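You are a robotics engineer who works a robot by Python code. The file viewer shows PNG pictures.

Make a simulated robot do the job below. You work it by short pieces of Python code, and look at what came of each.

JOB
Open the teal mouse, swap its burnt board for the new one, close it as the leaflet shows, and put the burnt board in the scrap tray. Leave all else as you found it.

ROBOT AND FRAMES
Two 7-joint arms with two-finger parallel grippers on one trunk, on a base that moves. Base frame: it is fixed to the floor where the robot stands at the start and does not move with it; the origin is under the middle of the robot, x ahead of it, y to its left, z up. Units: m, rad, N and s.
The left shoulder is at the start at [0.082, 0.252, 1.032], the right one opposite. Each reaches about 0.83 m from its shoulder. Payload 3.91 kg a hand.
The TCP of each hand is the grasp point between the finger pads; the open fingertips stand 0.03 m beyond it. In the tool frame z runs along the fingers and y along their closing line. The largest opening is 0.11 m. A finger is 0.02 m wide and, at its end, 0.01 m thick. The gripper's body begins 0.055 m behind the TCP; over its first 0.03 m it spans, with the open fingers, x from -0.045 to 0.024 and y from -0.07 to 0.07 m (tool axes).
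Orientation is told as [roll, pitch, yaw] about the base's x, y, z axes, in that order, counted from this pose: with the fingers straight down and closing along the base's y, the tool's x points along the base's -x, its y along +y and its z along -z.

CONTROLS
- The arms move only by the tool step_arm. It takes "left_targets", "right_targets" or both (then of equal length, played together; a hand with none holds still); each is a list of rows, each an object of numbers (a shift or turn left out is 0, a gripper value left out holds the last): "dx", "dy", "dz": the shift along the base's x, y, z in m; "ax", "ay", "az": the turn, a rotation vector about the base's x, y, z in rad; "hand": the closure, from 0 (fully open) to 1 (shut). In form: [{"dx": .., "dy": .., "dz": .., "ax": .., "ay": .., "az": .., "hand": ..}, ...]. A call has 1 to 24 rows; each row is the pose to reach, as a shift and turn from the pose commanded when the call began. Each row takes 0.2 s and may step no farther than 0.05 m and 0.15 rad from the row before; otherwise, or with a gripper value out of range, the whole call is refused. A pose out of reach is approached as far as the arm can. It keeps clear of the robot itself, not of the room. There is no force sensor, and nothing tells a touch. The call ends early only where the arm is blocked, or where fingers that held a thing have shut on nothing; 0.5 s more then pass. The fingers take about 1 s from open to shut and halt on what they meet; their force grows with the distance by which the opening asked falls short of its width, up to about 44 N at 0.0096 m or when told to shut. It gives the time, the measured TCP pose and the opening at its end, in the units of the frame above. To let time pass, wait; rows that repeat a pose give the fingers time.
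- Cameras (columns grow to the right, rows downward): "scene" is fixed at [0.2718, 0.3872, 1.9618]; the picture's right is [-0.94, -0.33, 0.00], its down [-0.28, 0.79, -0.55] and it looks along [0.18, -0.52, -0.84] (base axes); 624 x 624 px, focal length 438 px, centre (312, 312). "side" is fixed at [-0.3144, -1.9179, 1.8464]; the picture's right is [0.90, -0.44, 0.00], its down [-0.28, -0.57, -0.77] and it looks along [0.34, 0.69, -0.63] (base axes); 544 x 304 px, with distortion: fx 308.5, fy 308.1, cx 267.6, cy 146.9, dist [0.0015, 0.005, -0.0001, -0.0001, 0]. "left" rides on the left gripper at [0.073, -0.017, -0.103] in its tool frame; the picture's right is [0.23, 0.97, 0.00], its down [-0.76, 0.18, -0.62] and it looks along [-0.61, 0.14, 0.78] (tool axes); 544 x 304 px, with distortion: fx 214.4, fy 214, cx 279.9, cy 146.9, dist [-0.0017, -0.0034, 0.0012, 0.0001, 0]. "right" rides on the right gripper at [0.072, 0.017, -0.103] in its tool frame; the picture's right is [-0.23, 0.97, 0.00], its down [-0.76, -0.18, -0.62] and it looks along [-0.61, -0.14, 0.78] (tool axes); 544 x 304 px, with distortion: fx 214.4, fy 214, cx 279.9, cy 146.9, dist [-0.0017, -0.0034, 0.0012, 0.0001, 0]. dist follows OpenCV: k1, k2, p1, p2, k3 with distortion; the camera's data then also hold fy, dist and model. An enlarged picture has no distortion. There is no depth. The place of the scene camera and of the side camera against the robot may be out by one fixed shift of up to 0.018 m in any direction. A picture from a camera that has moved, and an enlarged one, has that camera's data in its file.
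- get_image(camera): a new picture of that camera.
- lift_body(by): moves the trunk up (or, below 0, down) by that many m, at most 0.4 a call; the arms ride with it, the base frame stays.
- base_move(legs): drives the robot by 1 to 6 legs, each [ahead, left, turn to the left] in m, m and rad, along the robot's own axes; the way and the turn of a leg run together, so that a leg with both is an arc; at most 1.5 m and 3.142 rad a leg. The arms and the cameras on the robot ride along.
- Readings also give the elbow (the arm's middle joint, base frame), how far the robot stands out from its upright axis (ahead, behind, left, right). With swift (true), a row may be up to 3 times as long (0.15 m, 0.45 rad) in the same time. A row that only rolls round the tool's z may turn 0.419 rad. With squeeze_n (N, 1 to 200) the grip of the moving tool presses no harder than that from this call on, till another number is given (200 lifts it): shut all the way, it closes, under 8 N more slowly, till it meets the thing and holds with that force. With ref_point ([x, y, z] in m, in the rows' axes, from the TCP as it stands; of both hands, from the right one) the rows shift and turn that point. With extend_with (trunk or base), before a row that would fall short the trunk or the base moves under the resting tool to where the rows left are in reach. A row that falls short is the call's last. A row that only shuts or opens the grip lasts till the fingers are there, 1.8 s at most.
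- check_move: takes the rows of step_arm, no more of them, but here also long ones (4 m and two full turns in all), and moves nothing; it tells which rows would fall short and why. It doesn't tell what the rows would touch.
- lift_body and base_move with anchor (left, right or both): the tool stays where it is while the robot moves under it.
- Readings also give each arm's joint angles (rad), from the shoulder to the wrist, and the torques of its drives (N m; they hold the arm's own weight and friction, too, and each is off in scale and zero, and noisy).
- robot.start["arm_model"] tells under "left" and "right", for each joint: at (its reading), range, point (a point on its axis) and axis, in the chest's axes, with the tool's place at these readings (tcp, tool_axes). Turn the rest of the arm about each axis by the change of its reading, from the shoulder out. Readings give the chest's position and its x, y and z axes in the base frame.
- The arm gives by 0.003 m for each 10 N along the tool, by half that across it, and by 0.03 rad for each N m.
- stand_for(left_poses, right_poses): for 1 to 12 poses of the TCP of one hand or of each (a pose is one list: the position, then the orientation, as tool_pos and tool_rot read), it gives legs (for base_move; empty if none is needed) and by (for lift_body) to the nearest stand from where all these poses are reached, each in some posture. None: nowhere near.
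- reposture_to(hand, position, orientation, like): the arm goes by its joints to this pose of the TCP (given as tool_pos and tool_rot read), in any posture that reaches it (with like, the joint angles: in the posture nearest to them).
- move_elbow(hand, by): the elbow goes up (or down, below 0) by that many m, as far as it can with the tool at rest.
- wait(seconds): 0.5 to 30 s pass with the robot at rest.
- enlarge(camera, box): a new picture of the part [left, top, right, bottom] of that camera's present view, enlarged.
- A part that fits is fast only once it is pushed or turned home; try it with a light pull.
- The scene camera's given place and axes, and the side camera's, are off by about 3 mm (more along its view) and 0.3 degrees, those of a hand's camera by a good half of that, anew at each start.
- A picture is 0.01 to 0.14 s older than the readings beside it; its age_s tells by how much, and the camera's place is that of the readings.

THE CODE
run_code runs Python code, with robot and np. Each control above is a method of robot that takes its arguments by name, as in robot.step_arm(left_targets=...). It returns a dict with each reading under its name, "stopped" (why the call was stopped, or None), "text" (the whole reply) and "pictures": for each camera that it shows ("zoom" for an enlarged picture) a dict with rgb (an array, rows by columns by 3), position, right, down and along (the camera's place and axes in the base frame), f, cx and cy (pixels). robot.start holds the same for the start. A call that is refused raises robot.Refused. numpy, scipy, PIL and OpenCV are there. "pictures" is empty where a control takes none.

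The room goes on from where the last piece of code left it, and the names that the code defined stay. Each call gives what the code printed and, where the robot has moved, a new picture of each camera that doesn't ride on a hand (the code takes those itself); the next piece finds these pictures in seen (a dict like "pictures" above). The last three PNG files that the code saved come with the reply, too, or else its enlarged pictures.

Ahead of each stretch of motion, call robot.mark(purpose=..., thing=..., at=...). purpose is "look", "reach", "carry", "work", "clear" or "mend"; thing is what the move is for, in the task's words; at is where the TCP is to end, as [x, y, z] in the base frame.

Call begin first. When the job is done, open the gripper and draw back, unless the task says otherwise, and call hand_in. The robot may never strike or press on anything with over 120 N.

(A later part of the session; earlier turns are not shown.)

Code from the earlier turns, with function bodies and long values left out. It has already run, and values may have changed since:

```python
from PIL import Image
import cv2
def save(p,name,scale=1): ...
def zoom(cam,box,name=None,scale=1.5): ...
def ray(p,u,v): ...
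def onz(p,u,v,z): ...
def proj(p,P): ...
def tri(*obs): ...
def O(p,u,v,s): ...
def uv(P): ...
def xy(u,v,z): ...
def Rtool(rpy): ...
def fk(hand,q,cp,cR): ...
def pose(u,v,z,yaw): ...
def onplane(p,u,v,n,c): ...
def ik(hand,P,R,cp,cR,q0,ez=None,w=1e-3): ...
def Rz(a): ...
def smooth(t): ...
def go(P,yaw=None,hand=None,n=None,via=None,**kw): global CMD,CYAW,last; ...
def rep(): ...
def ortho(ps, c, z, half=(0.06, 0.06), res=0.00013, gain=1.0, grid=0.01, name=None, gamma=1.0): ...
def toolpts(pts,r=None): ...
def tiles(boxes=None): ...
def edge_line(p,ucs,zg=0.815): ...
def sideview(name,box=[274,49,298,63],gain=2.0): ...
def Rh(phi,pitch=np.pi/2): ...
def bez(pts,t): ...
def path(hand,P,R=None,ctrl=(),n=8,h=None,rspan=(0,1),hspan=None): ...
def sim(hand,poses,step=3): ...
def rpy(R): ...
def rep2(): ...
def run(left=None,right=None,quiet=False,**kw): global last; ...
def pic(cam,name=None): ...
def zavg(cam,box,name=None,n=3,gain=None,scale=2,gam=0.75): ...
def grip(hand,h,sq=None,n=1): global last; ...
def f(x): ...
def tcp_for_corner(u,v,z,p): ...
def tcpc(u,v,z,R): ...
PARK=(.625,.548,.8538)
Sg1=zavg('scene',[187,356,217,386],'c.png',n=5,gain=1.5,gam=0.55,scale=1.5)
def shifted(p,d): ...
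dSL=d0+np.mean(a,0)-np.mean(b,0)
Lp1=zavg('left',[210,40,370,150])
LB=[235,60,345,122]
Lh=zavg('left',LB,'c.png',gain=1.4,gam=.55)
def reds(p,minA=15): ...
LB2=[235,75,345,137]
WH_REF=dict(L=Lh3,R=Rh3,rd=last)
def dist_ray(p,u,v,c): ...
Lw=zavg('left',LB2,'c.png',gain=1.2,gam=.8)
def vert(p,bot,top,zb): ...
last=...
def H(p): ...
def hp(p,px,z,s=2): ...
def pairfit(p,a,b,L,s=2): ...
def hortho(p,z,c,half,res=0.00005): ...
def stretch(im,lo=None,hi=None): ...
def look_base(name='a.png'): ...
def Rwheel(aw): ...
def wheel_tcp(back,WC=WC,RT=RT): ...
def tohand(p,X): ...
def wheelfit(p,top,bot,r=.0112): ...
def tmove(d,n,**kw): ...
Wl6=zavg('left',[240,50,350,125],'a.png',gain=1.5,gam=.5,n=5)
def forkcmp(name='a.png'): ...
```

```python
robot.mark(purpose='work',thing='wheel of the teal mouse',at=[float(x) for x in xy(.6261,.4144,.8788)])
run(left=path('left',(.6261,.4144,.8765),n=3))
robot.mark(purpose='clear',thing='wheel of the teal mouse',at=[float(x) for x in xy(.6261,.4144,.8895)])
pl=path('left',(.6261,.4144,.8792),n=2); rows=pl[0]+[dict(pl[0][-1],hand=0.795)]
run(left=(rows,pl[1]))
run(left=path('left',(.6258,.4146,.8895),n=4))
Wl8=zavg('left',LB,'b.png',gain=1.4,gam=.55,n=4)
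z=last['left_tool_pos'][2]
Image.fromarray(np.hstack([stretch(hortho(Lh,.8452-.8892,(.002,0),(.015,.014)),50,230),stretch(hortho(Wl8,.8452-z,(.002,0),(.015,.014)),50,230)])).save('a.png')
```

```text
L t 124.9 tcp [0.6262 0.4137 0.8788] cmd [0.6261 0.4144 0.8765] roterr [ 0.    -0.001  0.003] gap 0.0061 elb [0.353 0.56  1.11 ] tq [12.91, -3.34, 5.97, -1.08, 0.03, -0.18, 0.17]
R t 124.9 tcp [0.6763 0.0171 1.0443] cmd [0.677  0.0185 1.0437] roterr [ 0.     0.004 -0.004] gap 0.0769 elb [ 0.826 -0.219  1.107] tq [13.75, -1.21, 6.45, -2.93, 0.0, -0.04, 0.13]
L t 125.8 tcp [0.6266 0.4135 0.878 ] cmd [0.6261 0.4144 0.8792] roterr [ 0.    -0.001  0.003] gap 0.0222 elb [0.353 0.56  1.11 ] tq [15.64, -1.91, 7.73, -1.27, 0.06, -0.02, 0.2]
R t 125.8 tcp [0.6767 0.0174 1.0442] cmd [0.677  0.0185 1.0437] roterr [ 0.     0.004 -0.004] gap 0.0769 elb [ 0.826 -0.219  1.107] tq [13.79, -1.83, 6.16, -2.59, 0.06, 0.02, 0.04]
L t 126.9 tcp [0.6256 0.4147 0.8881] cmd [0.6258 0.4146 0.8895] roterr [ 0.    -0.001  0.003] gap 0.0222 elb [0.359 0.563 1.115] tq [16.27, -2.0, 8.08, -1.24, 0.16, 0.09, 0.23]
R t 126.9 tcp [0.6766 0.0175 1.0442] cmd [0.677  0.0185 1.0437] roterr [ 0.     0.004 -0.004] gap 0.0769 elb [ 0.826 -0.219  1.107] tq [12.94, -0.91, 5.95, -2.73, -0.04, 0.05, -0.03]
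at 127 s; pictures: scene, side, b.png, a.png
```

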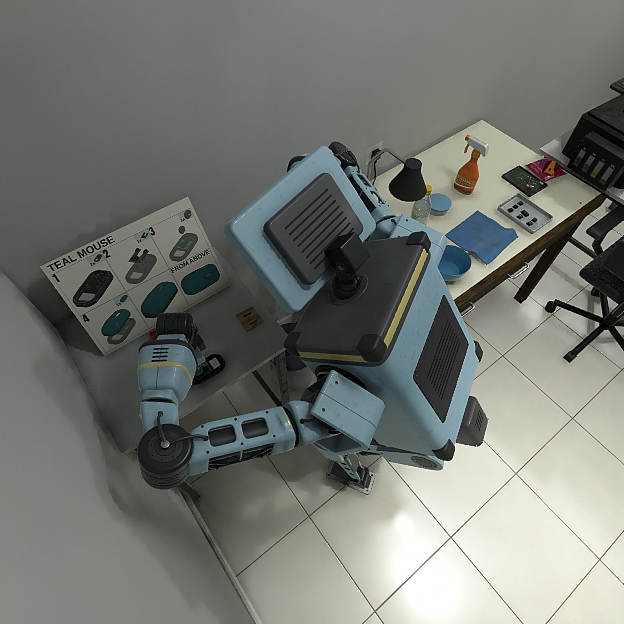

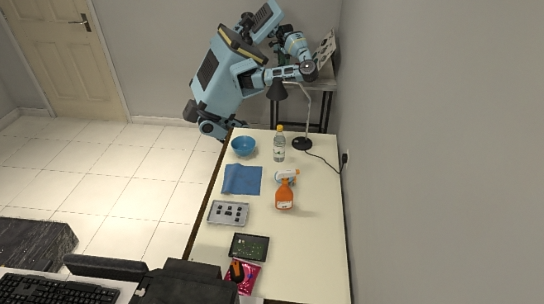

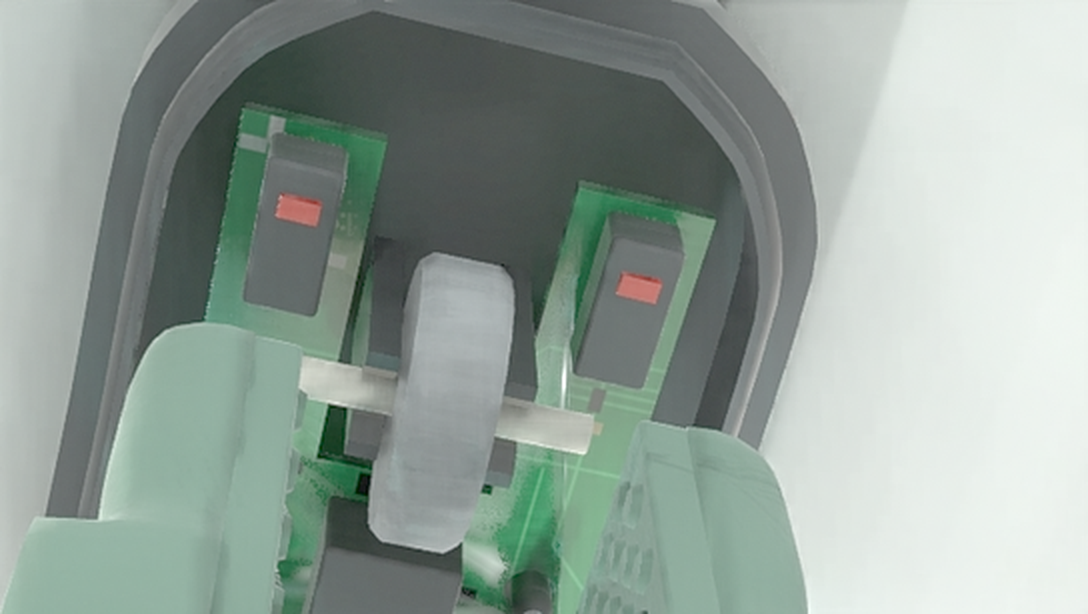

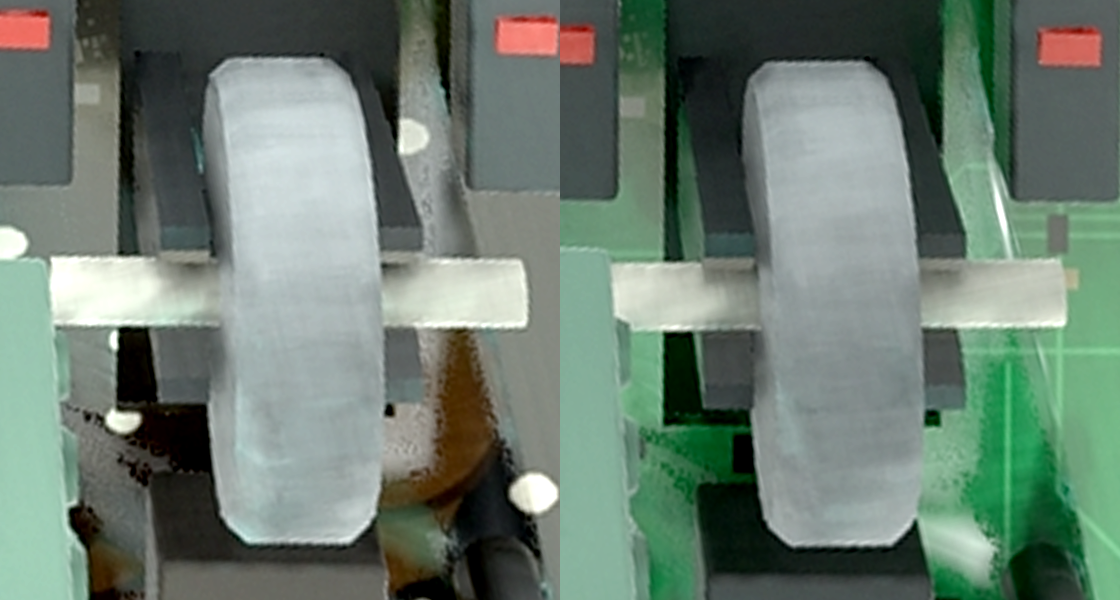

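```python
robot.mark(purpose='reach',thing='shell of the teal mouse',at=[float(x) for x in xy(*PARK)])
pl=path('left',PARK,ctrl=[(.6258,.43,.905),(.625,.53,.905),(.625,.548,.895),(.625,.548,.875),(.625,.548,.858)],n=17,h=0.32)
run(left=pl)
Lp2=zavg('left',[210,40,370,150],'c.png')
Sg2=zavg('scene',[187,356,217,386],n=5,gain=1.5,gam=0.55)
Image.fromarray(np.hstack([Sg1['rgb'],Sg2['rgb']])).save('a.png')
a=cv2.cvtColor(Lp1['rgb'],cv2.COLOR_RGB2GRAY).astype(np.float32)[140:290,190:310]; b=cv2.cvtColor(Lp2['rgb'],cv2.COLOR_RGB2GRAY).astype(np.float32)[140:290,190:310]
print(cv2.phaseCorrelate(a,b))
```

```text
L t 130.6 tcp [0.6251 0.5462 0.8528] cmd [0.625  0.548  0.8538] roterr [ 0.    -0.001  0.003] gap 0.0748 elb [0.319 0.573 1.084] tq [16.3, -2.75, 8.09, -0.71, 0.01, -0.06, 0.17]
R t 130.6 tcp [0.6766 0.0175 1.0442] cmd [0.677  0.0185 1.0437] roterr [ 0.     0.004 -0.004] gap 0.0769 elb [ 0.826 -0.219  1.107] tq [13.89, -1.45, 6.04, -2.94, 0.01, 0.04, 0.05]
((1.7148325317179527, -2.0768964047275347), 0.8939943567911783)
at 131 s; pictures: scene, side, c.png, a.png
```

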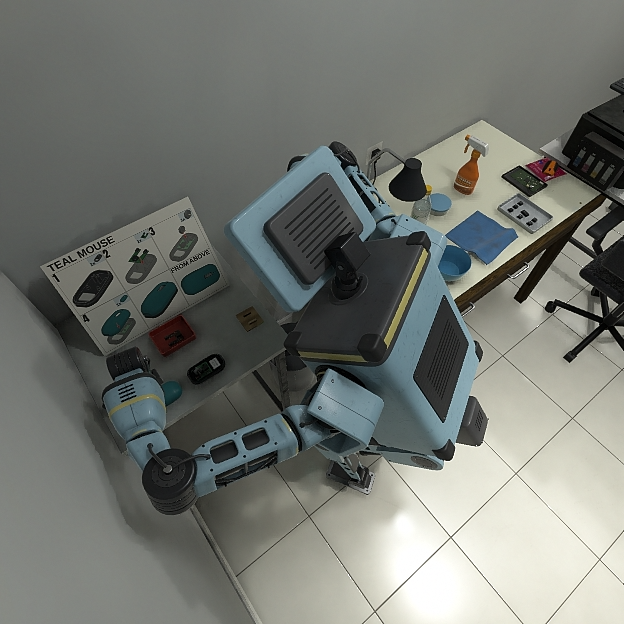

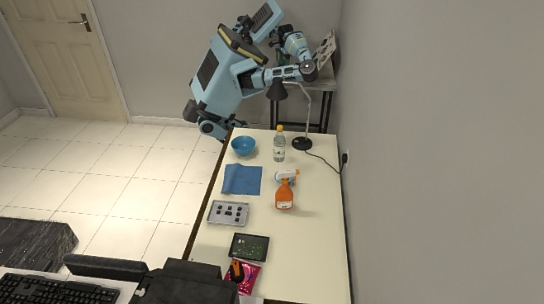

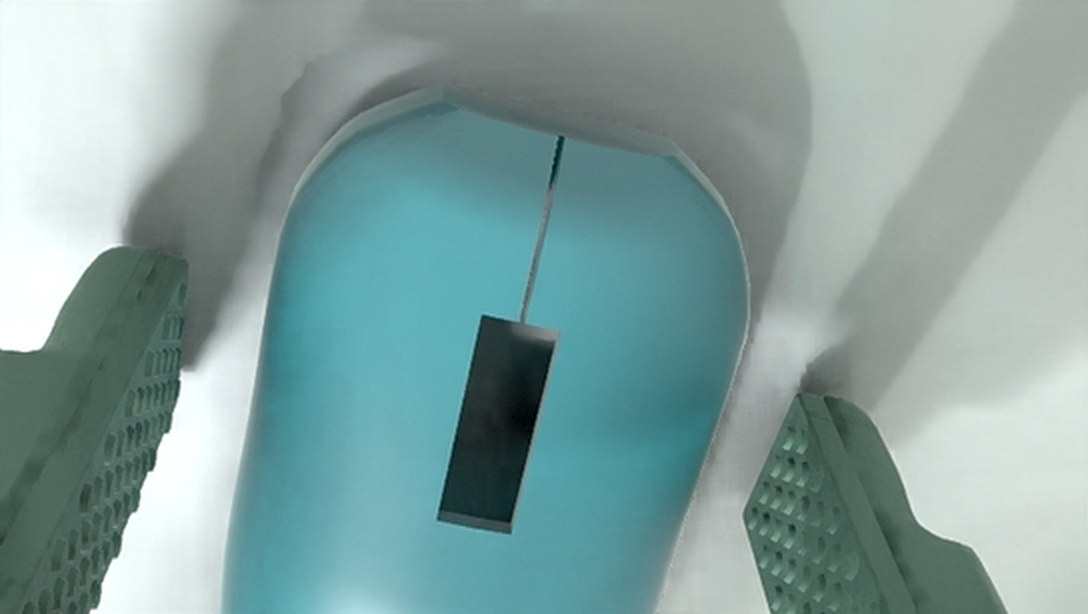

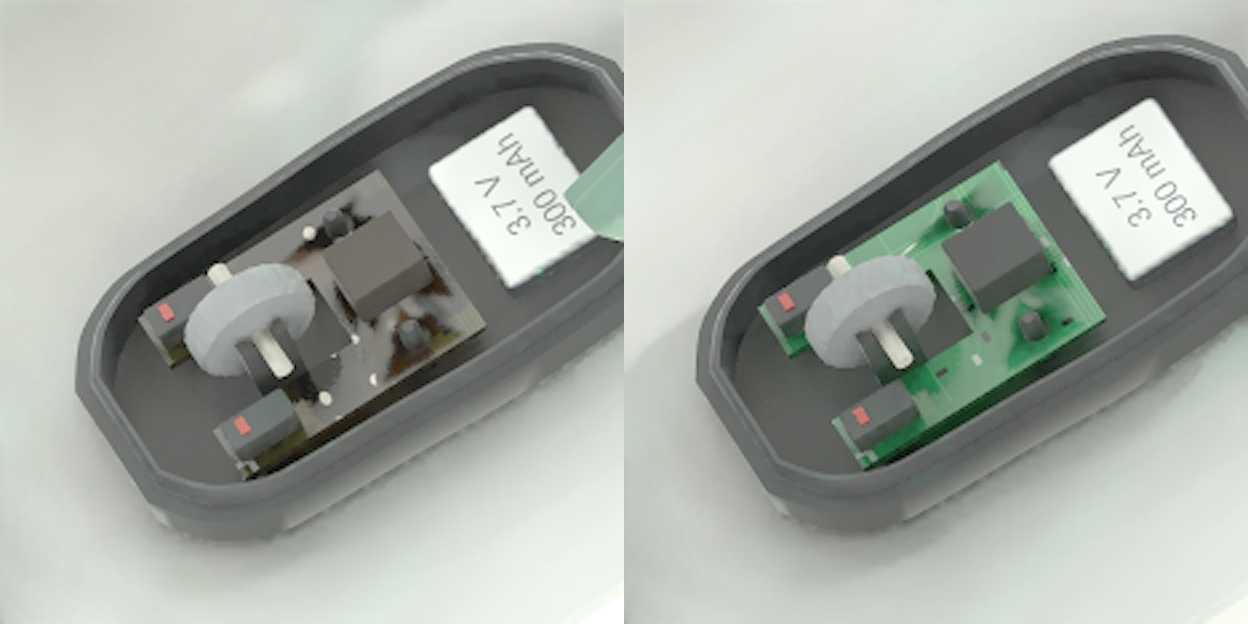

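```python
grip('left',1,35)
Lp3=zavg('left',[210,40,370,150])
robot.mark(purpose='carry',thing='shell of the teal mouse',at=[float(x) for x in xy(.6258,.410,.863)])
pl=path('left',(.6258,.410,.878),ctrl=[(.625,.548,.89),(.625,.548,.915),(.625,.50,.925),(.6258,.41,.925),(.6258,.41,.915),(.6258,.41,.90),(.6258,.41,.882)],n=22)
for p,_ in pl[1][::2]: a=uv(p); print('tail %.3f nose %.3f bottom %.3f'%(a[1]-.07,a[1]+.035,a[2]-.0333))
run(left=pl)
Ls=zavg('left',[210,30,370,140],'c.png',gain=1.4,gam=.55)
Ss=zavg('scene',[180,343,235,398],'b.png',scale=1.5,gain=1.5,gam=.55)
Rs=zavg('right',[470,40,544,110],'a.png',gain=1.5,gam=.55)
```

```text
L t 131.6 tcp [0.625  0.5462 0.8527] cmd [0.625  0.548  0.8538] roterr [ 0.    -0.001  0.003] gap 0.0572 elb [0.319 0.573 1.084] tq [16.51, -3.49, 8.04, -1.0, 0.02, -0.01, 0.18]
R t 131.6 tcp [0.6766 0.0175 1.0442] cmd [0.677  0.0185 1.0437] roterr [ 0.     0.004 -0.004] gap 0.0769 elb [ 0.826 -0.219  1.107] tq [13.64, -1.4, 6.11, -2.6, -0.01, 0.04, 0.1]
tail 0.478 nose 0.583 bottom 0.822
tail 0.478 nose 0.583 bottom 0.834
tail 0.473 nose 0.578 bottom 0.853
tail 0.455 nose 0.560 bottom 0.870
tail 0.419 nose 0.524 bottom 0.881
tail 0.380 nose 0.485 bottom 0.883
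tail 0.353 nose 0.458 bottom 0.876
tail 0.342 nose 0.447 bottom 0.865
tail 0.340 nose 0.445 bottom 0.854
tail 0.340 nose 0.445 bottom 0.847
tail 0.340 nose 0.445 bottom 0.845
L t 136.1 tcp [0.626  0.4106 0.8774] cmd [0.6258 0.41   0.878 ] roterr [-0.005  0.002  0.006] gap 0.0571 elb [0.36  0.561 1.107] tq [15.89, -2.97, 8.07, -0.96, 0.1, 0.07, 0.19]
R t 136.1 tcp [0.6767 0.0174 1.0442] cmd [0.677  0.0185 1.0437] roterr [ 0.     0.004 -0.004] gap 0.0769 elb [ 0.826 -0.219  1.107] tq [13.16, -1.6, 6.46, -2.72, 0.06, 0.09, 0.12]
at 136 s; pictures: scene, side, c.png, b.png, a.png
```

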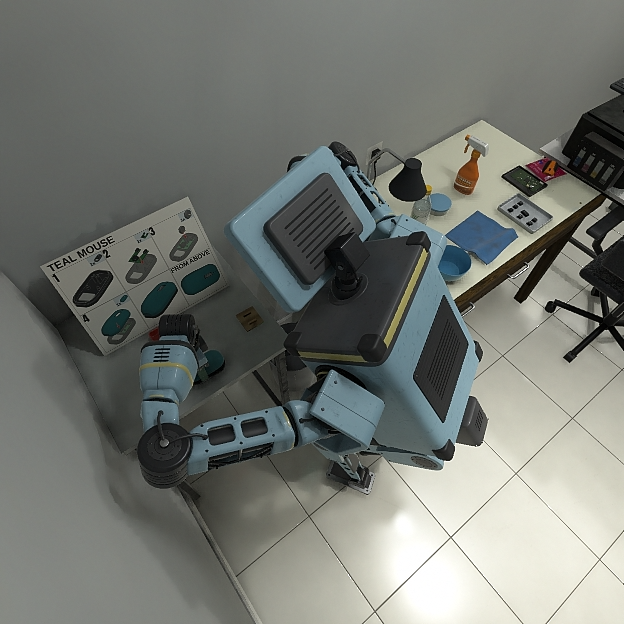

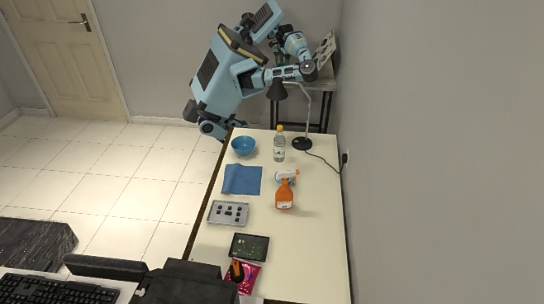

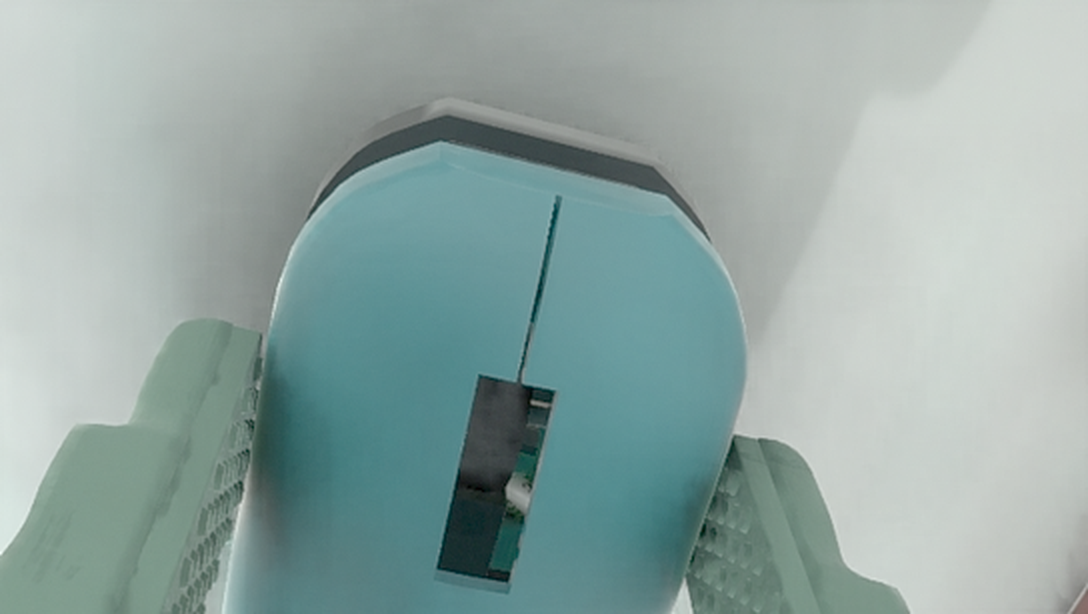

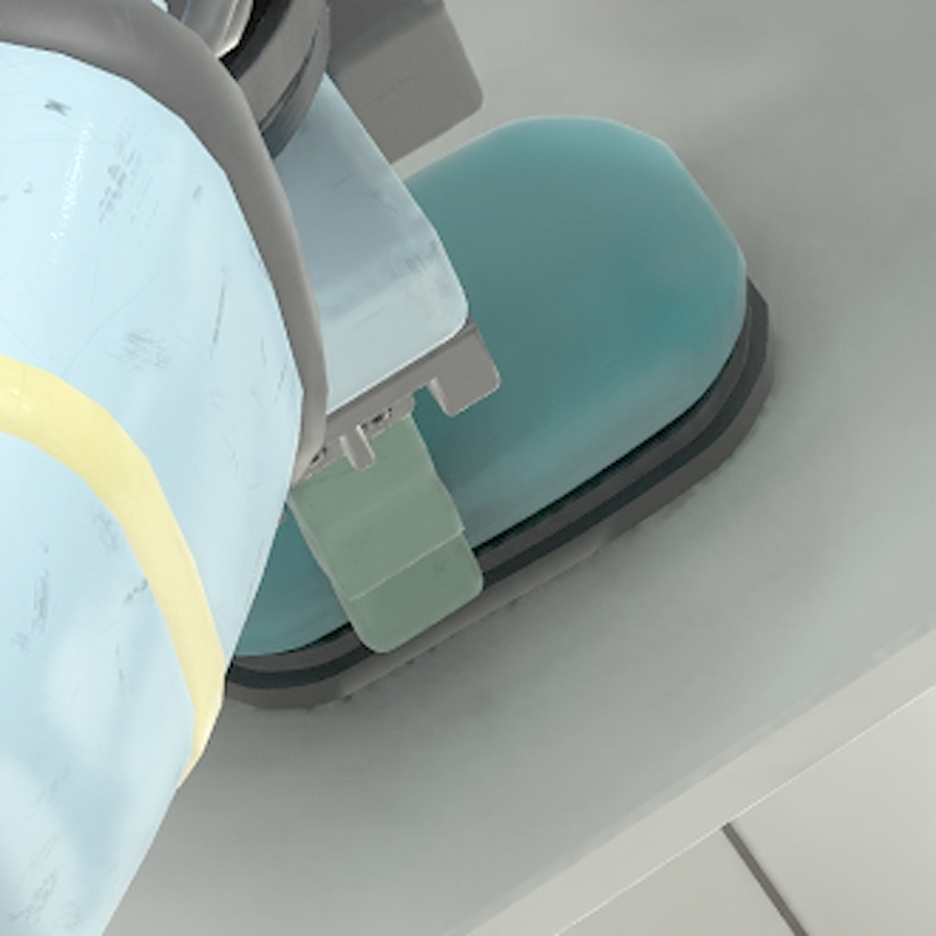

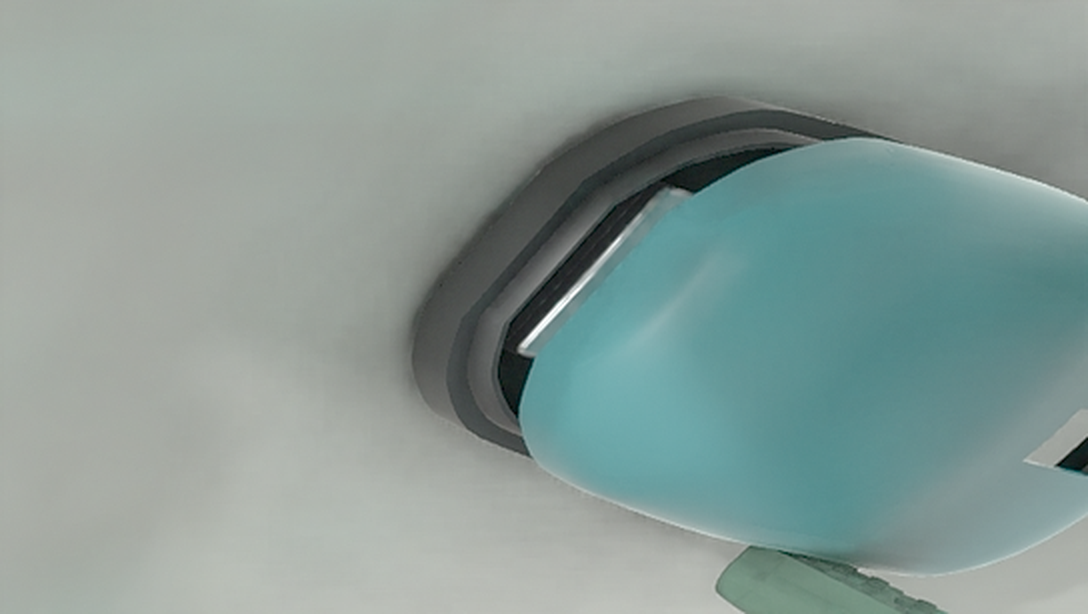

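```python
def shellcmp(name='a.png'):
    p=zavg('left',[255,40,335,85],gain=1.4,gam=.55,n=4); z=last['left_tool_pos'][2]
    A=hortho(p,.8295-z,(.035,0),(.008,.022)); B=hortho(p,-.0331,(.035,0),(.008,.022))
    r=zavg('right',[490,52,540,92],gain=1.5,gam=.55,n=4)
    im=np.vstack([A,B]).copy()
    for y in (160,480): cv2.line(im,(0,y),(im.shape[1],y),(255,0,0),1)
    cv2.line(im,(440,0),(440,639),(255,0,0),1)
    Image.fromarray(im).save(name); save(r,'b.png',2); return p,r
p,r=shellcmp()
print('base',hp(Ls,(445,114),.8295-.8774)*1000,hp(Ls,(656,165),.8295-.8774)*1000,'shell',hp(Ls,(442,141),-.0331)*1000,hp(Ls,(668,195),-.0331)*1000)
q=shifted(Ss,dSL)
print('scene base side',[uv(onz(q,x/1.5,y/1.5,.8295)) for x,y in [(768,303),(690,459),(490,584)]])
print('scene shell side',[uv(onz(q,x/1.5,y/1.5,.8443)) for x,y in [(747,268),(670,422),(480,545)]])
```

```text
base [ 34.7063  13.0322 -47.9   ] [ 34.8264 -13.433  -47.9   ] shell [ 35.6764  13.1386 -33.1   ] [ 35.7821 -12.8306 -33.1   ]
scene base side [array([0.6155, 0.336 , 0.8295]), array([0.5984, 0.3612, 0.8295]), array([0.5986, 0.3989, 0.8295])]
scene shell side [array([0.6152, 0.3374, 0.8443]), array([0.5984, 0.362 , 0.8443]), array([0.5979, 0.3978, 0.8443])]
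at 136 s; pictures: a.png, b.png
```

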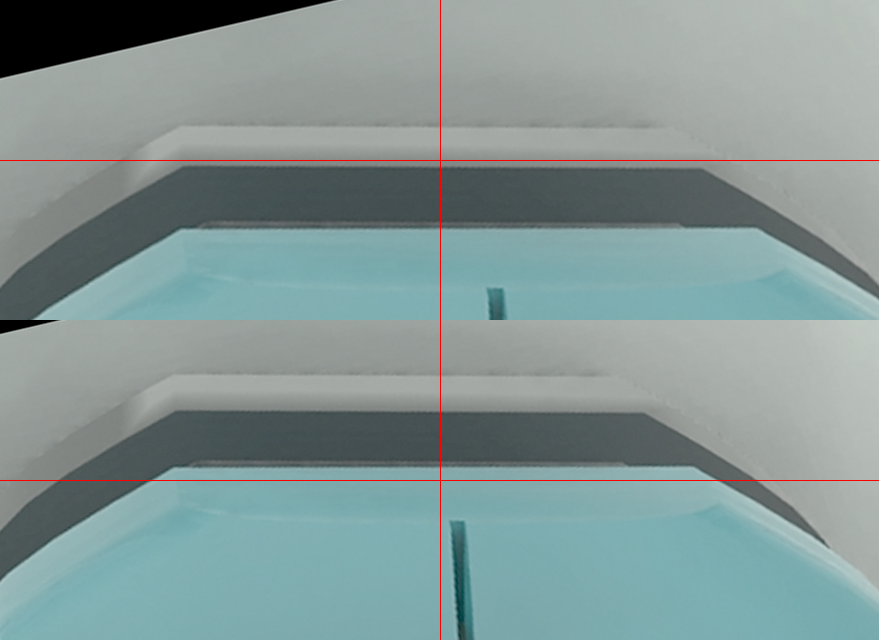

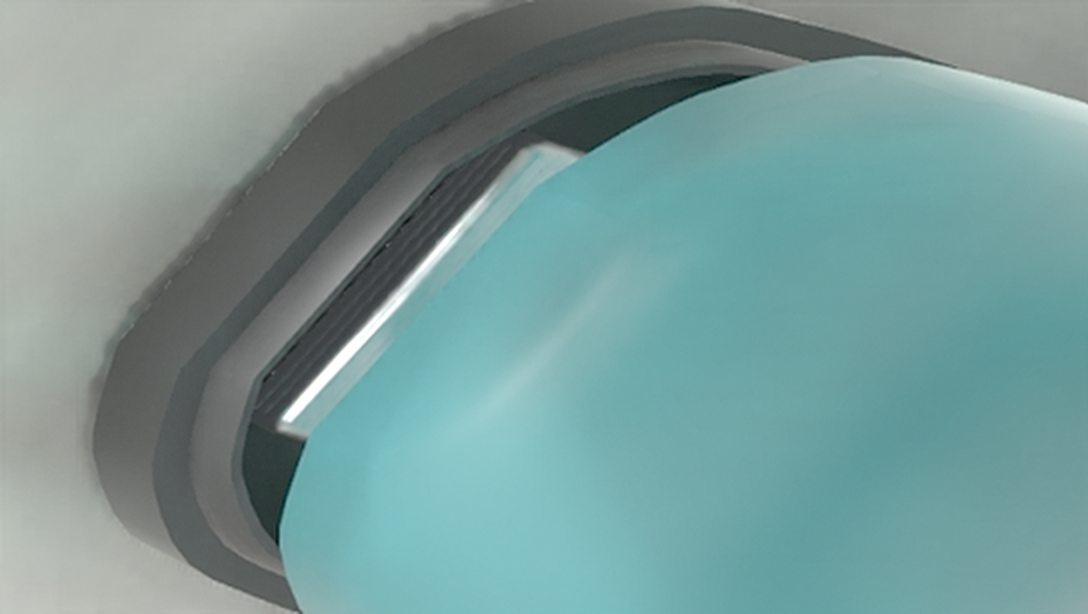

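```python
run(left=path('left',(.6262,.4096,.8695),n=6))
p,r=shellcmp()
Ss=zavg('scene',[180,343,235,398],'c.png',scale=1.2,gain=1.5,gam=.55)
```

```text
L t 137.5 tcp [0.6267 0.4094 0.8689] cmd [0.6262 0.4096 0.8695] roterr [-0.005  0.004  0.006] gap 0.0571 elb [0.361 0.561 1.106] tq [15.75, -2.69, 7.94, -1.41, 0.01, -0.06, 0.2]
R t 137.5 tcp [0.6767 0.0174 1.0442] cmd [0.677  0.0185 1.0437] roterr [ 0.     0.004 -0.004] gap 0.0769 elb [ 0.826 -0.219  1.107] tq [13.57, -1.69, 5.93, -2.34, -0.01, 0.03, 0.04]
at 138 s; pictures: scene, side, a.png, b.png, c.png
```

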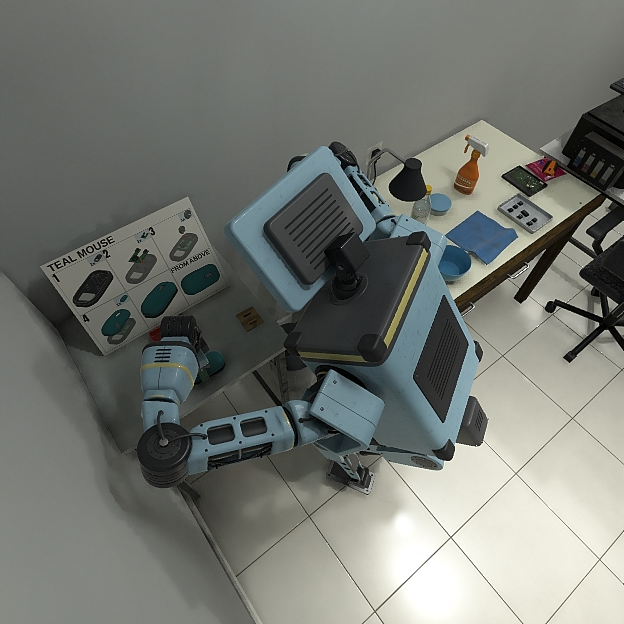

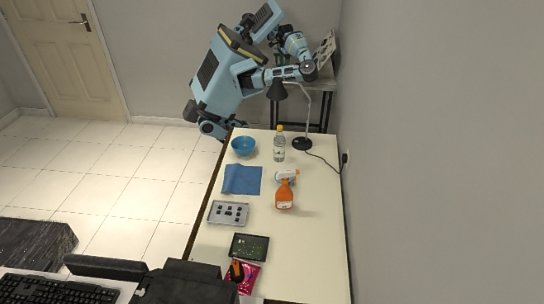

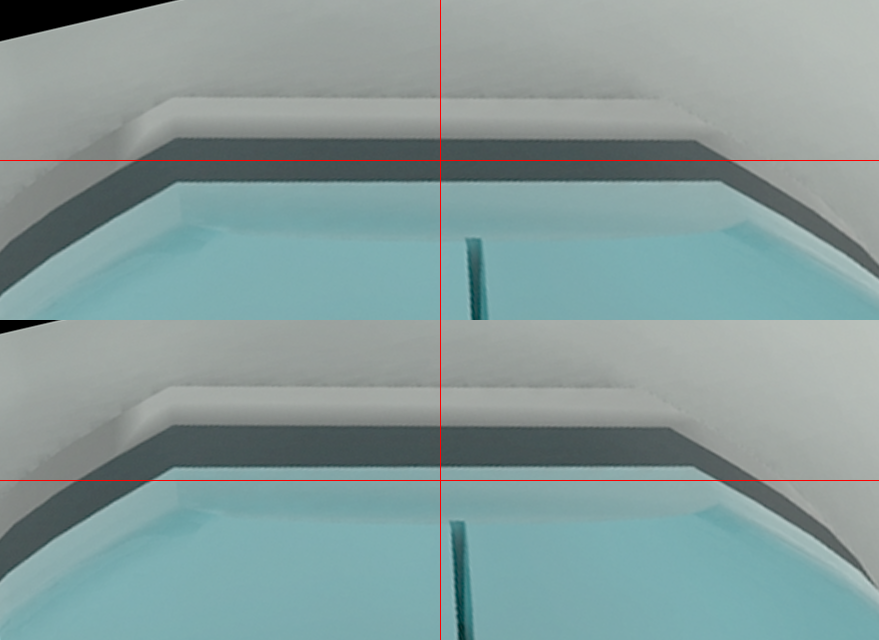

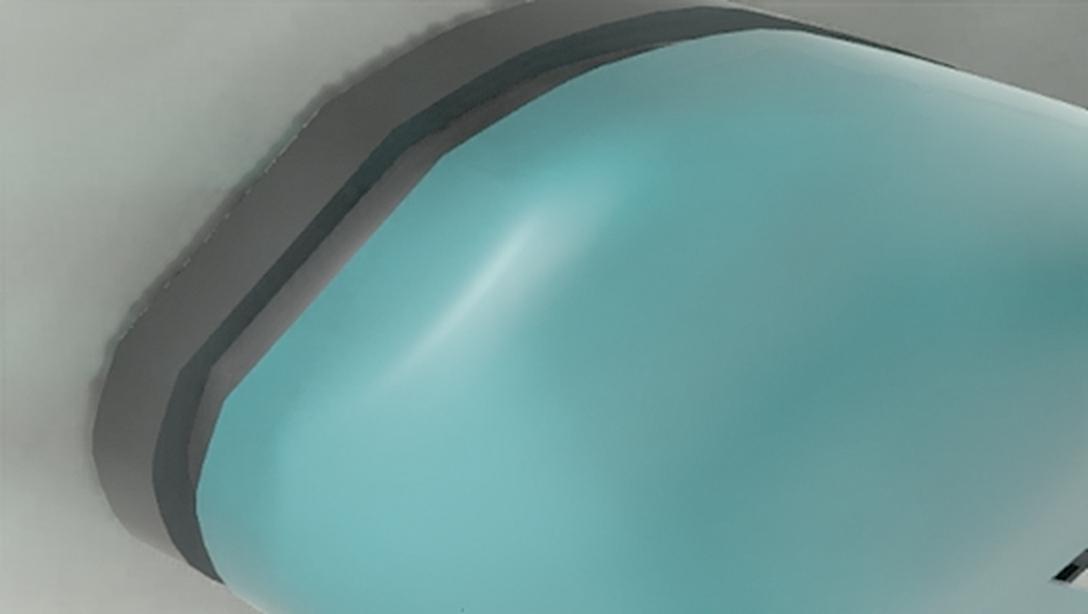

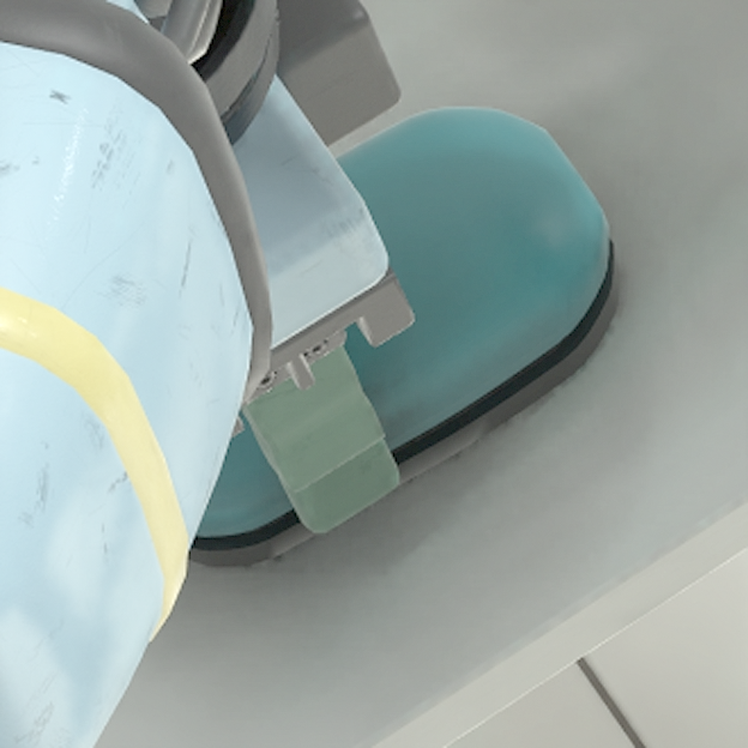

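```python
robot.mark(purpose='work',thing='shell of the teal mouse',at=[float(x) for x in xy(.6262,.4098,.8626)])
run(left=path('left',(.6262,.4098,.8555),n=11))
p,r=shellcmp()
Lz=zavg('left',[210,40,370,150],'a.png')
Ss=zavg('scene',[180,343,235,398],'c.png',scale=1.2,gain=1.5,gam=.55)
```

```text
L t 139.8 tcp [0.6255 0.4087 0.862 ] cmd [0.6262 0.4098 0.8555] roterr [-0.004 -0.002  0.004] gap 0.0571 elb [0.361 0.561 1.102] tq [10.07, -3.75, 3.71, -0.32, -0.05, -0.45, 0.23]
R t 139.8 tcp [0.6764 0.0163 1.0433] cmd [0.677  0.0185 1.0437] roterr [ 0.001  0.002 -0.004] gap 0.0769 elb [ 0.826 -0.219  1.107] tq [13.94, -0.9, 6.02, -2.4, 0.08, 0.06, 0.07]
at 140 s; pictures: scene, side, b.png, a.png, c.png
```

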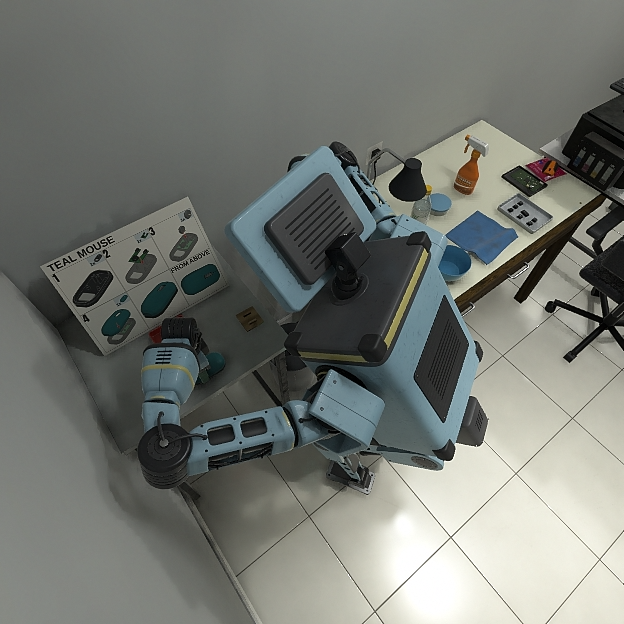

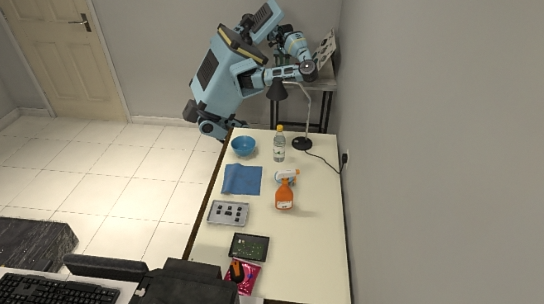

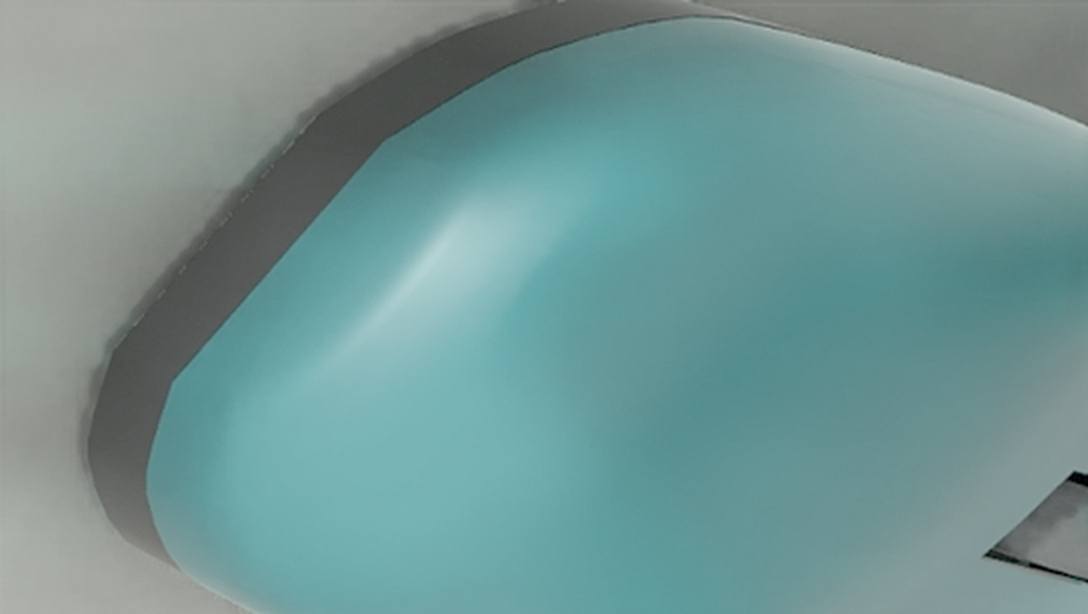

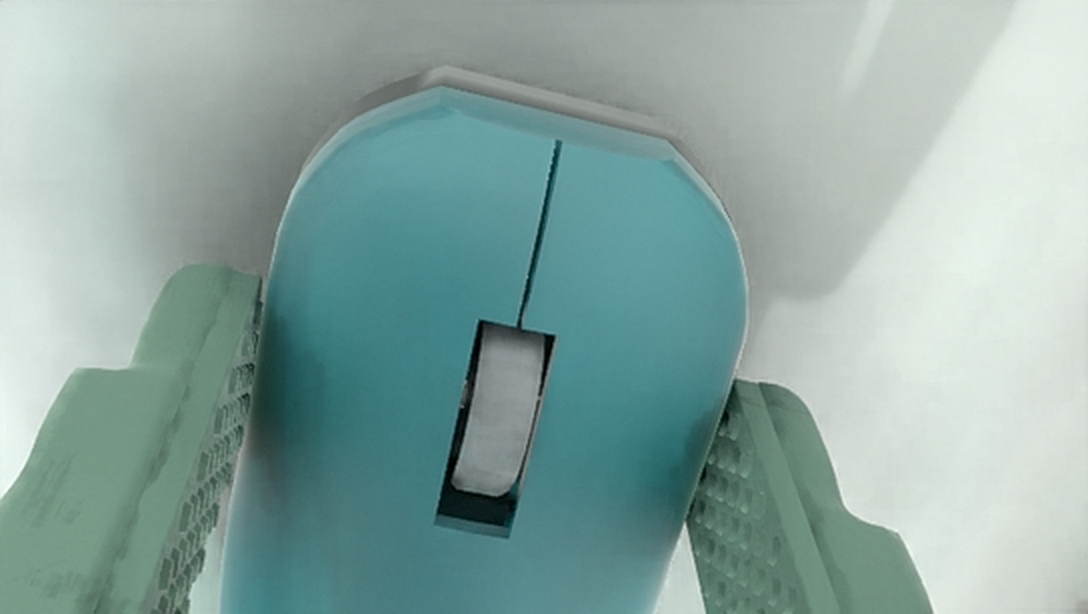

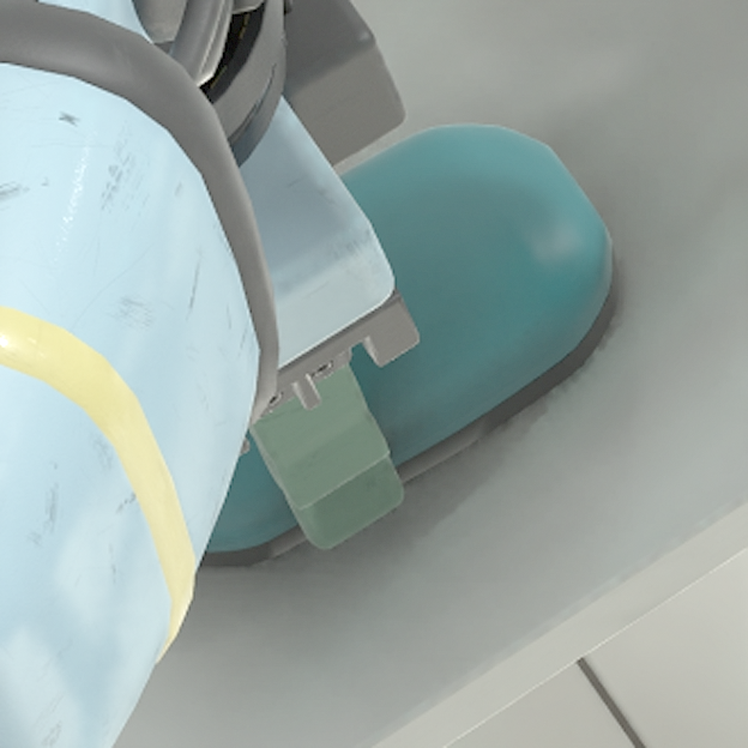

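```python
run(left=path('left',(.6262,.4098,.872),n=7))
p,r=shellcmp()
Lz2=zavg('left',[210,40,370,150],'a.png')
Ss=zavg('scene',[180,343,235,398],'c.png',scale=1.2,gain=1.5,gam=.55)
```

```text
L t 141.5 tcp [0.6259 0.4094 0.8719] cmd [0.6262 0.4098 0.872 ] roterr [-0.004  0.002  0.004] gap 0.0571 elb [0.361 0.561 1.106] tq [16.23, -2.57, 8.61, -1.57, 0.13, 0.02, 0.18]
R t 141.5 tcp [0.6769 0.0179 1.044 ] cmd [0.677  0.0185 1.0437] roterr [ 0.     0.004 -0.004] gap 0.0769 elb [ 0.826 -0.219  1.107] tq [14.2, -1.99, 6.34, -2.98, 0.0, 0.0, 0.06]
at 142 s; pictures: scene, side, b.png, a.png, c.png
```

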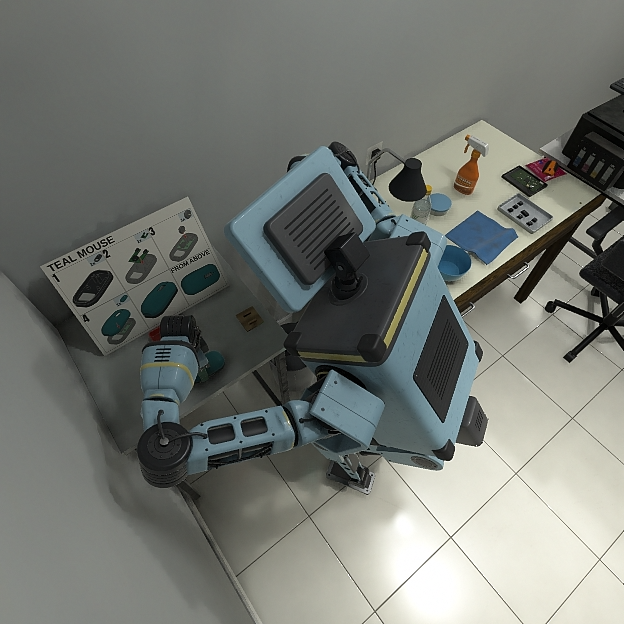

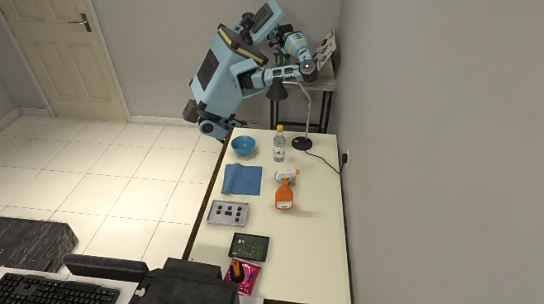

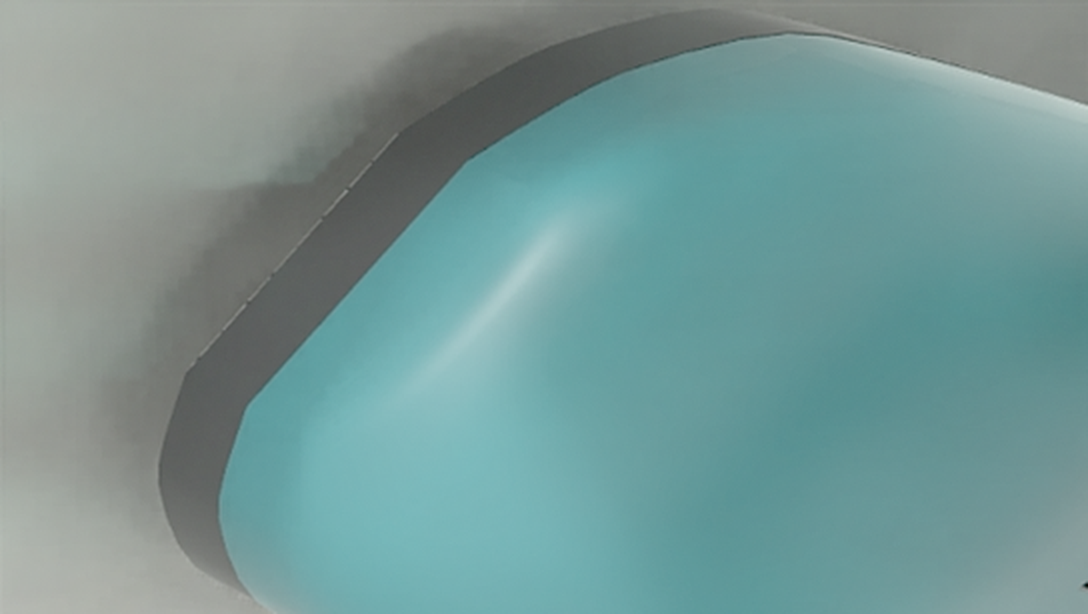

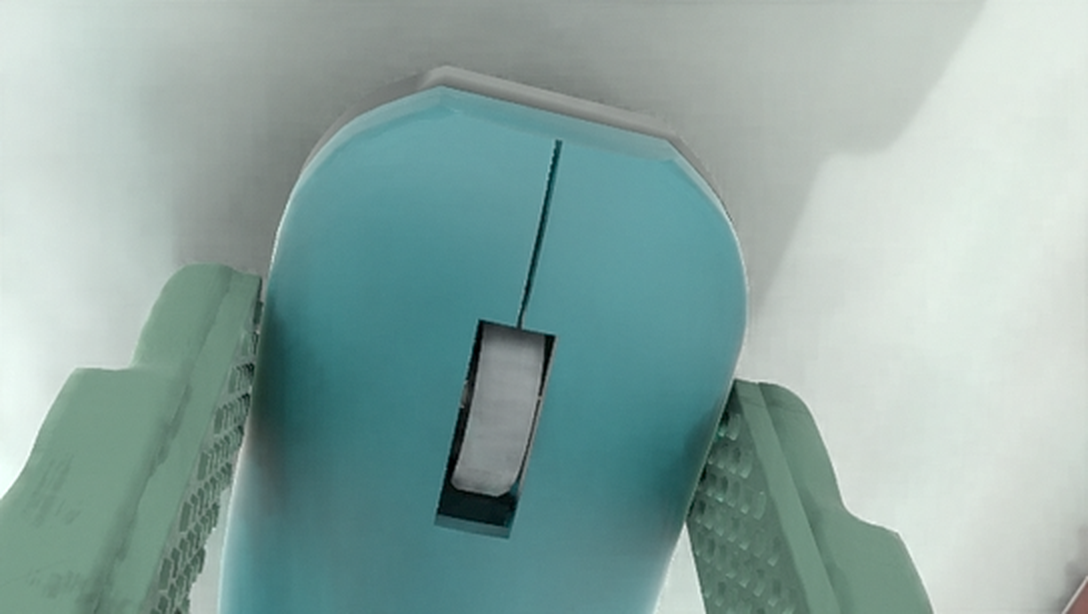

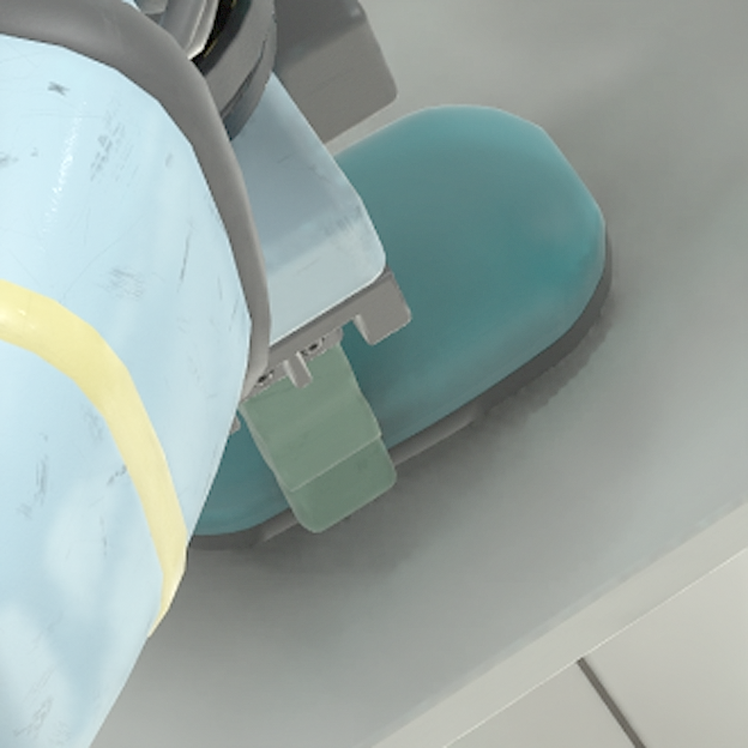

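```python
HOME=(.6835,.5930,.8622)
robot.mark(purpose='carry',thing='teal mouse',at=[float(x) for x in xy(*HOME)])
pl=path('left',HOME,Rh(0.022),ctrl=[(.63,.43,.89),(.65,.53,.89),(.6835,.593,.885),(.6835,.593,.868)],n=24,rspan=(0,.78))
sim('left',pl[1],4)
print(max(uv(p+R@[.10,-.03,-.1])[1] for p,R in pl[1]))
t=robot.check_move(left_targets=pl[0])['text']; print(t); assert t.startswith('every')
run(left=pl)
Lz3=zavg('left',[210,40,370,150],'a.png')
sideview('b.png');
```

```text
left 3 [0.6285 0.4212 0.8777] 0.0 elb [0.357 0.563 1.108] wr [0.628 0.421 1.068] low [0.568 0.422 0.848] [ 2.53  0.85 -1.92  1.98 -1.38  1.42  1.97]
left 7 [0.6407 0.4713 0.8851] 0.0 elb [0.348 0.567 1.102] wr [0.641 0.471 1.075] low [0.586 0.497 0.855] [ 2.51  0.89 -1.9   1.83 -1.37  1.46  1.38]
left 11 [0.6629 0.5421 0.8836] 0.0 elb [0.356 0.567 1.092] wr [0.663 0.542 1.074] low [0.626 0.591 0.854] [ 2.46  0.87 -1.88  1.58 -1.38  1.49  0.65]
left 15 [0.6793 0.584  0.8738] 0.0 elb [0.372 0.563 1.082] wr [0.679 0.584 1.064] low [0.663 0.643 0.844] [ 2.41  0.83 -1.87  1.38 -1.39  1.49  0.14]
left 19 [0.6834 0.5928 0.8649] 0.0 elb [0.377 0.562 1.078] wr [0.683 0.593 1.055] low [0.672 0.653 0.835] [ 2.39  0.82 -1.87  1.33 -1.39  1.48  0.02]
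left 23 [0.6835 0.593  0.8622] 0.0 elb [0.377 0.562 1.076] wr [0.683 0.593 1.052] low [0.672 0.653 0.832] [ 2.38  0.82 -1.87  1.33 -1.39  1.47  0.02]
0.6251925628304431
every row is in reach
L t 146.4 tcp [0.6829 0.5937 0.863 ] cmd [0.6835 0.593  0.8622] roterr [ 0.001 -0.001  0.003] gap 0.0571 elb [0.378 0.563 1.069] tq [18.02, -2.48, 7.18, -0.93, 0.11, -0.07, 0.15]
R t 146.4 tcp [0.6768 0.0178 1.0439] cmd [0.677  0.0185 1.0437] roterr [ 0.     0.004 -0.004] gap 0.0769 elb [ 0.826 -0.219  1.107] tq [13.62, -0.66, 5.98, -2.83, 0.01, -0.04, 0.05]
at 146 s; pictures: scene, side, a.png, b.png
```

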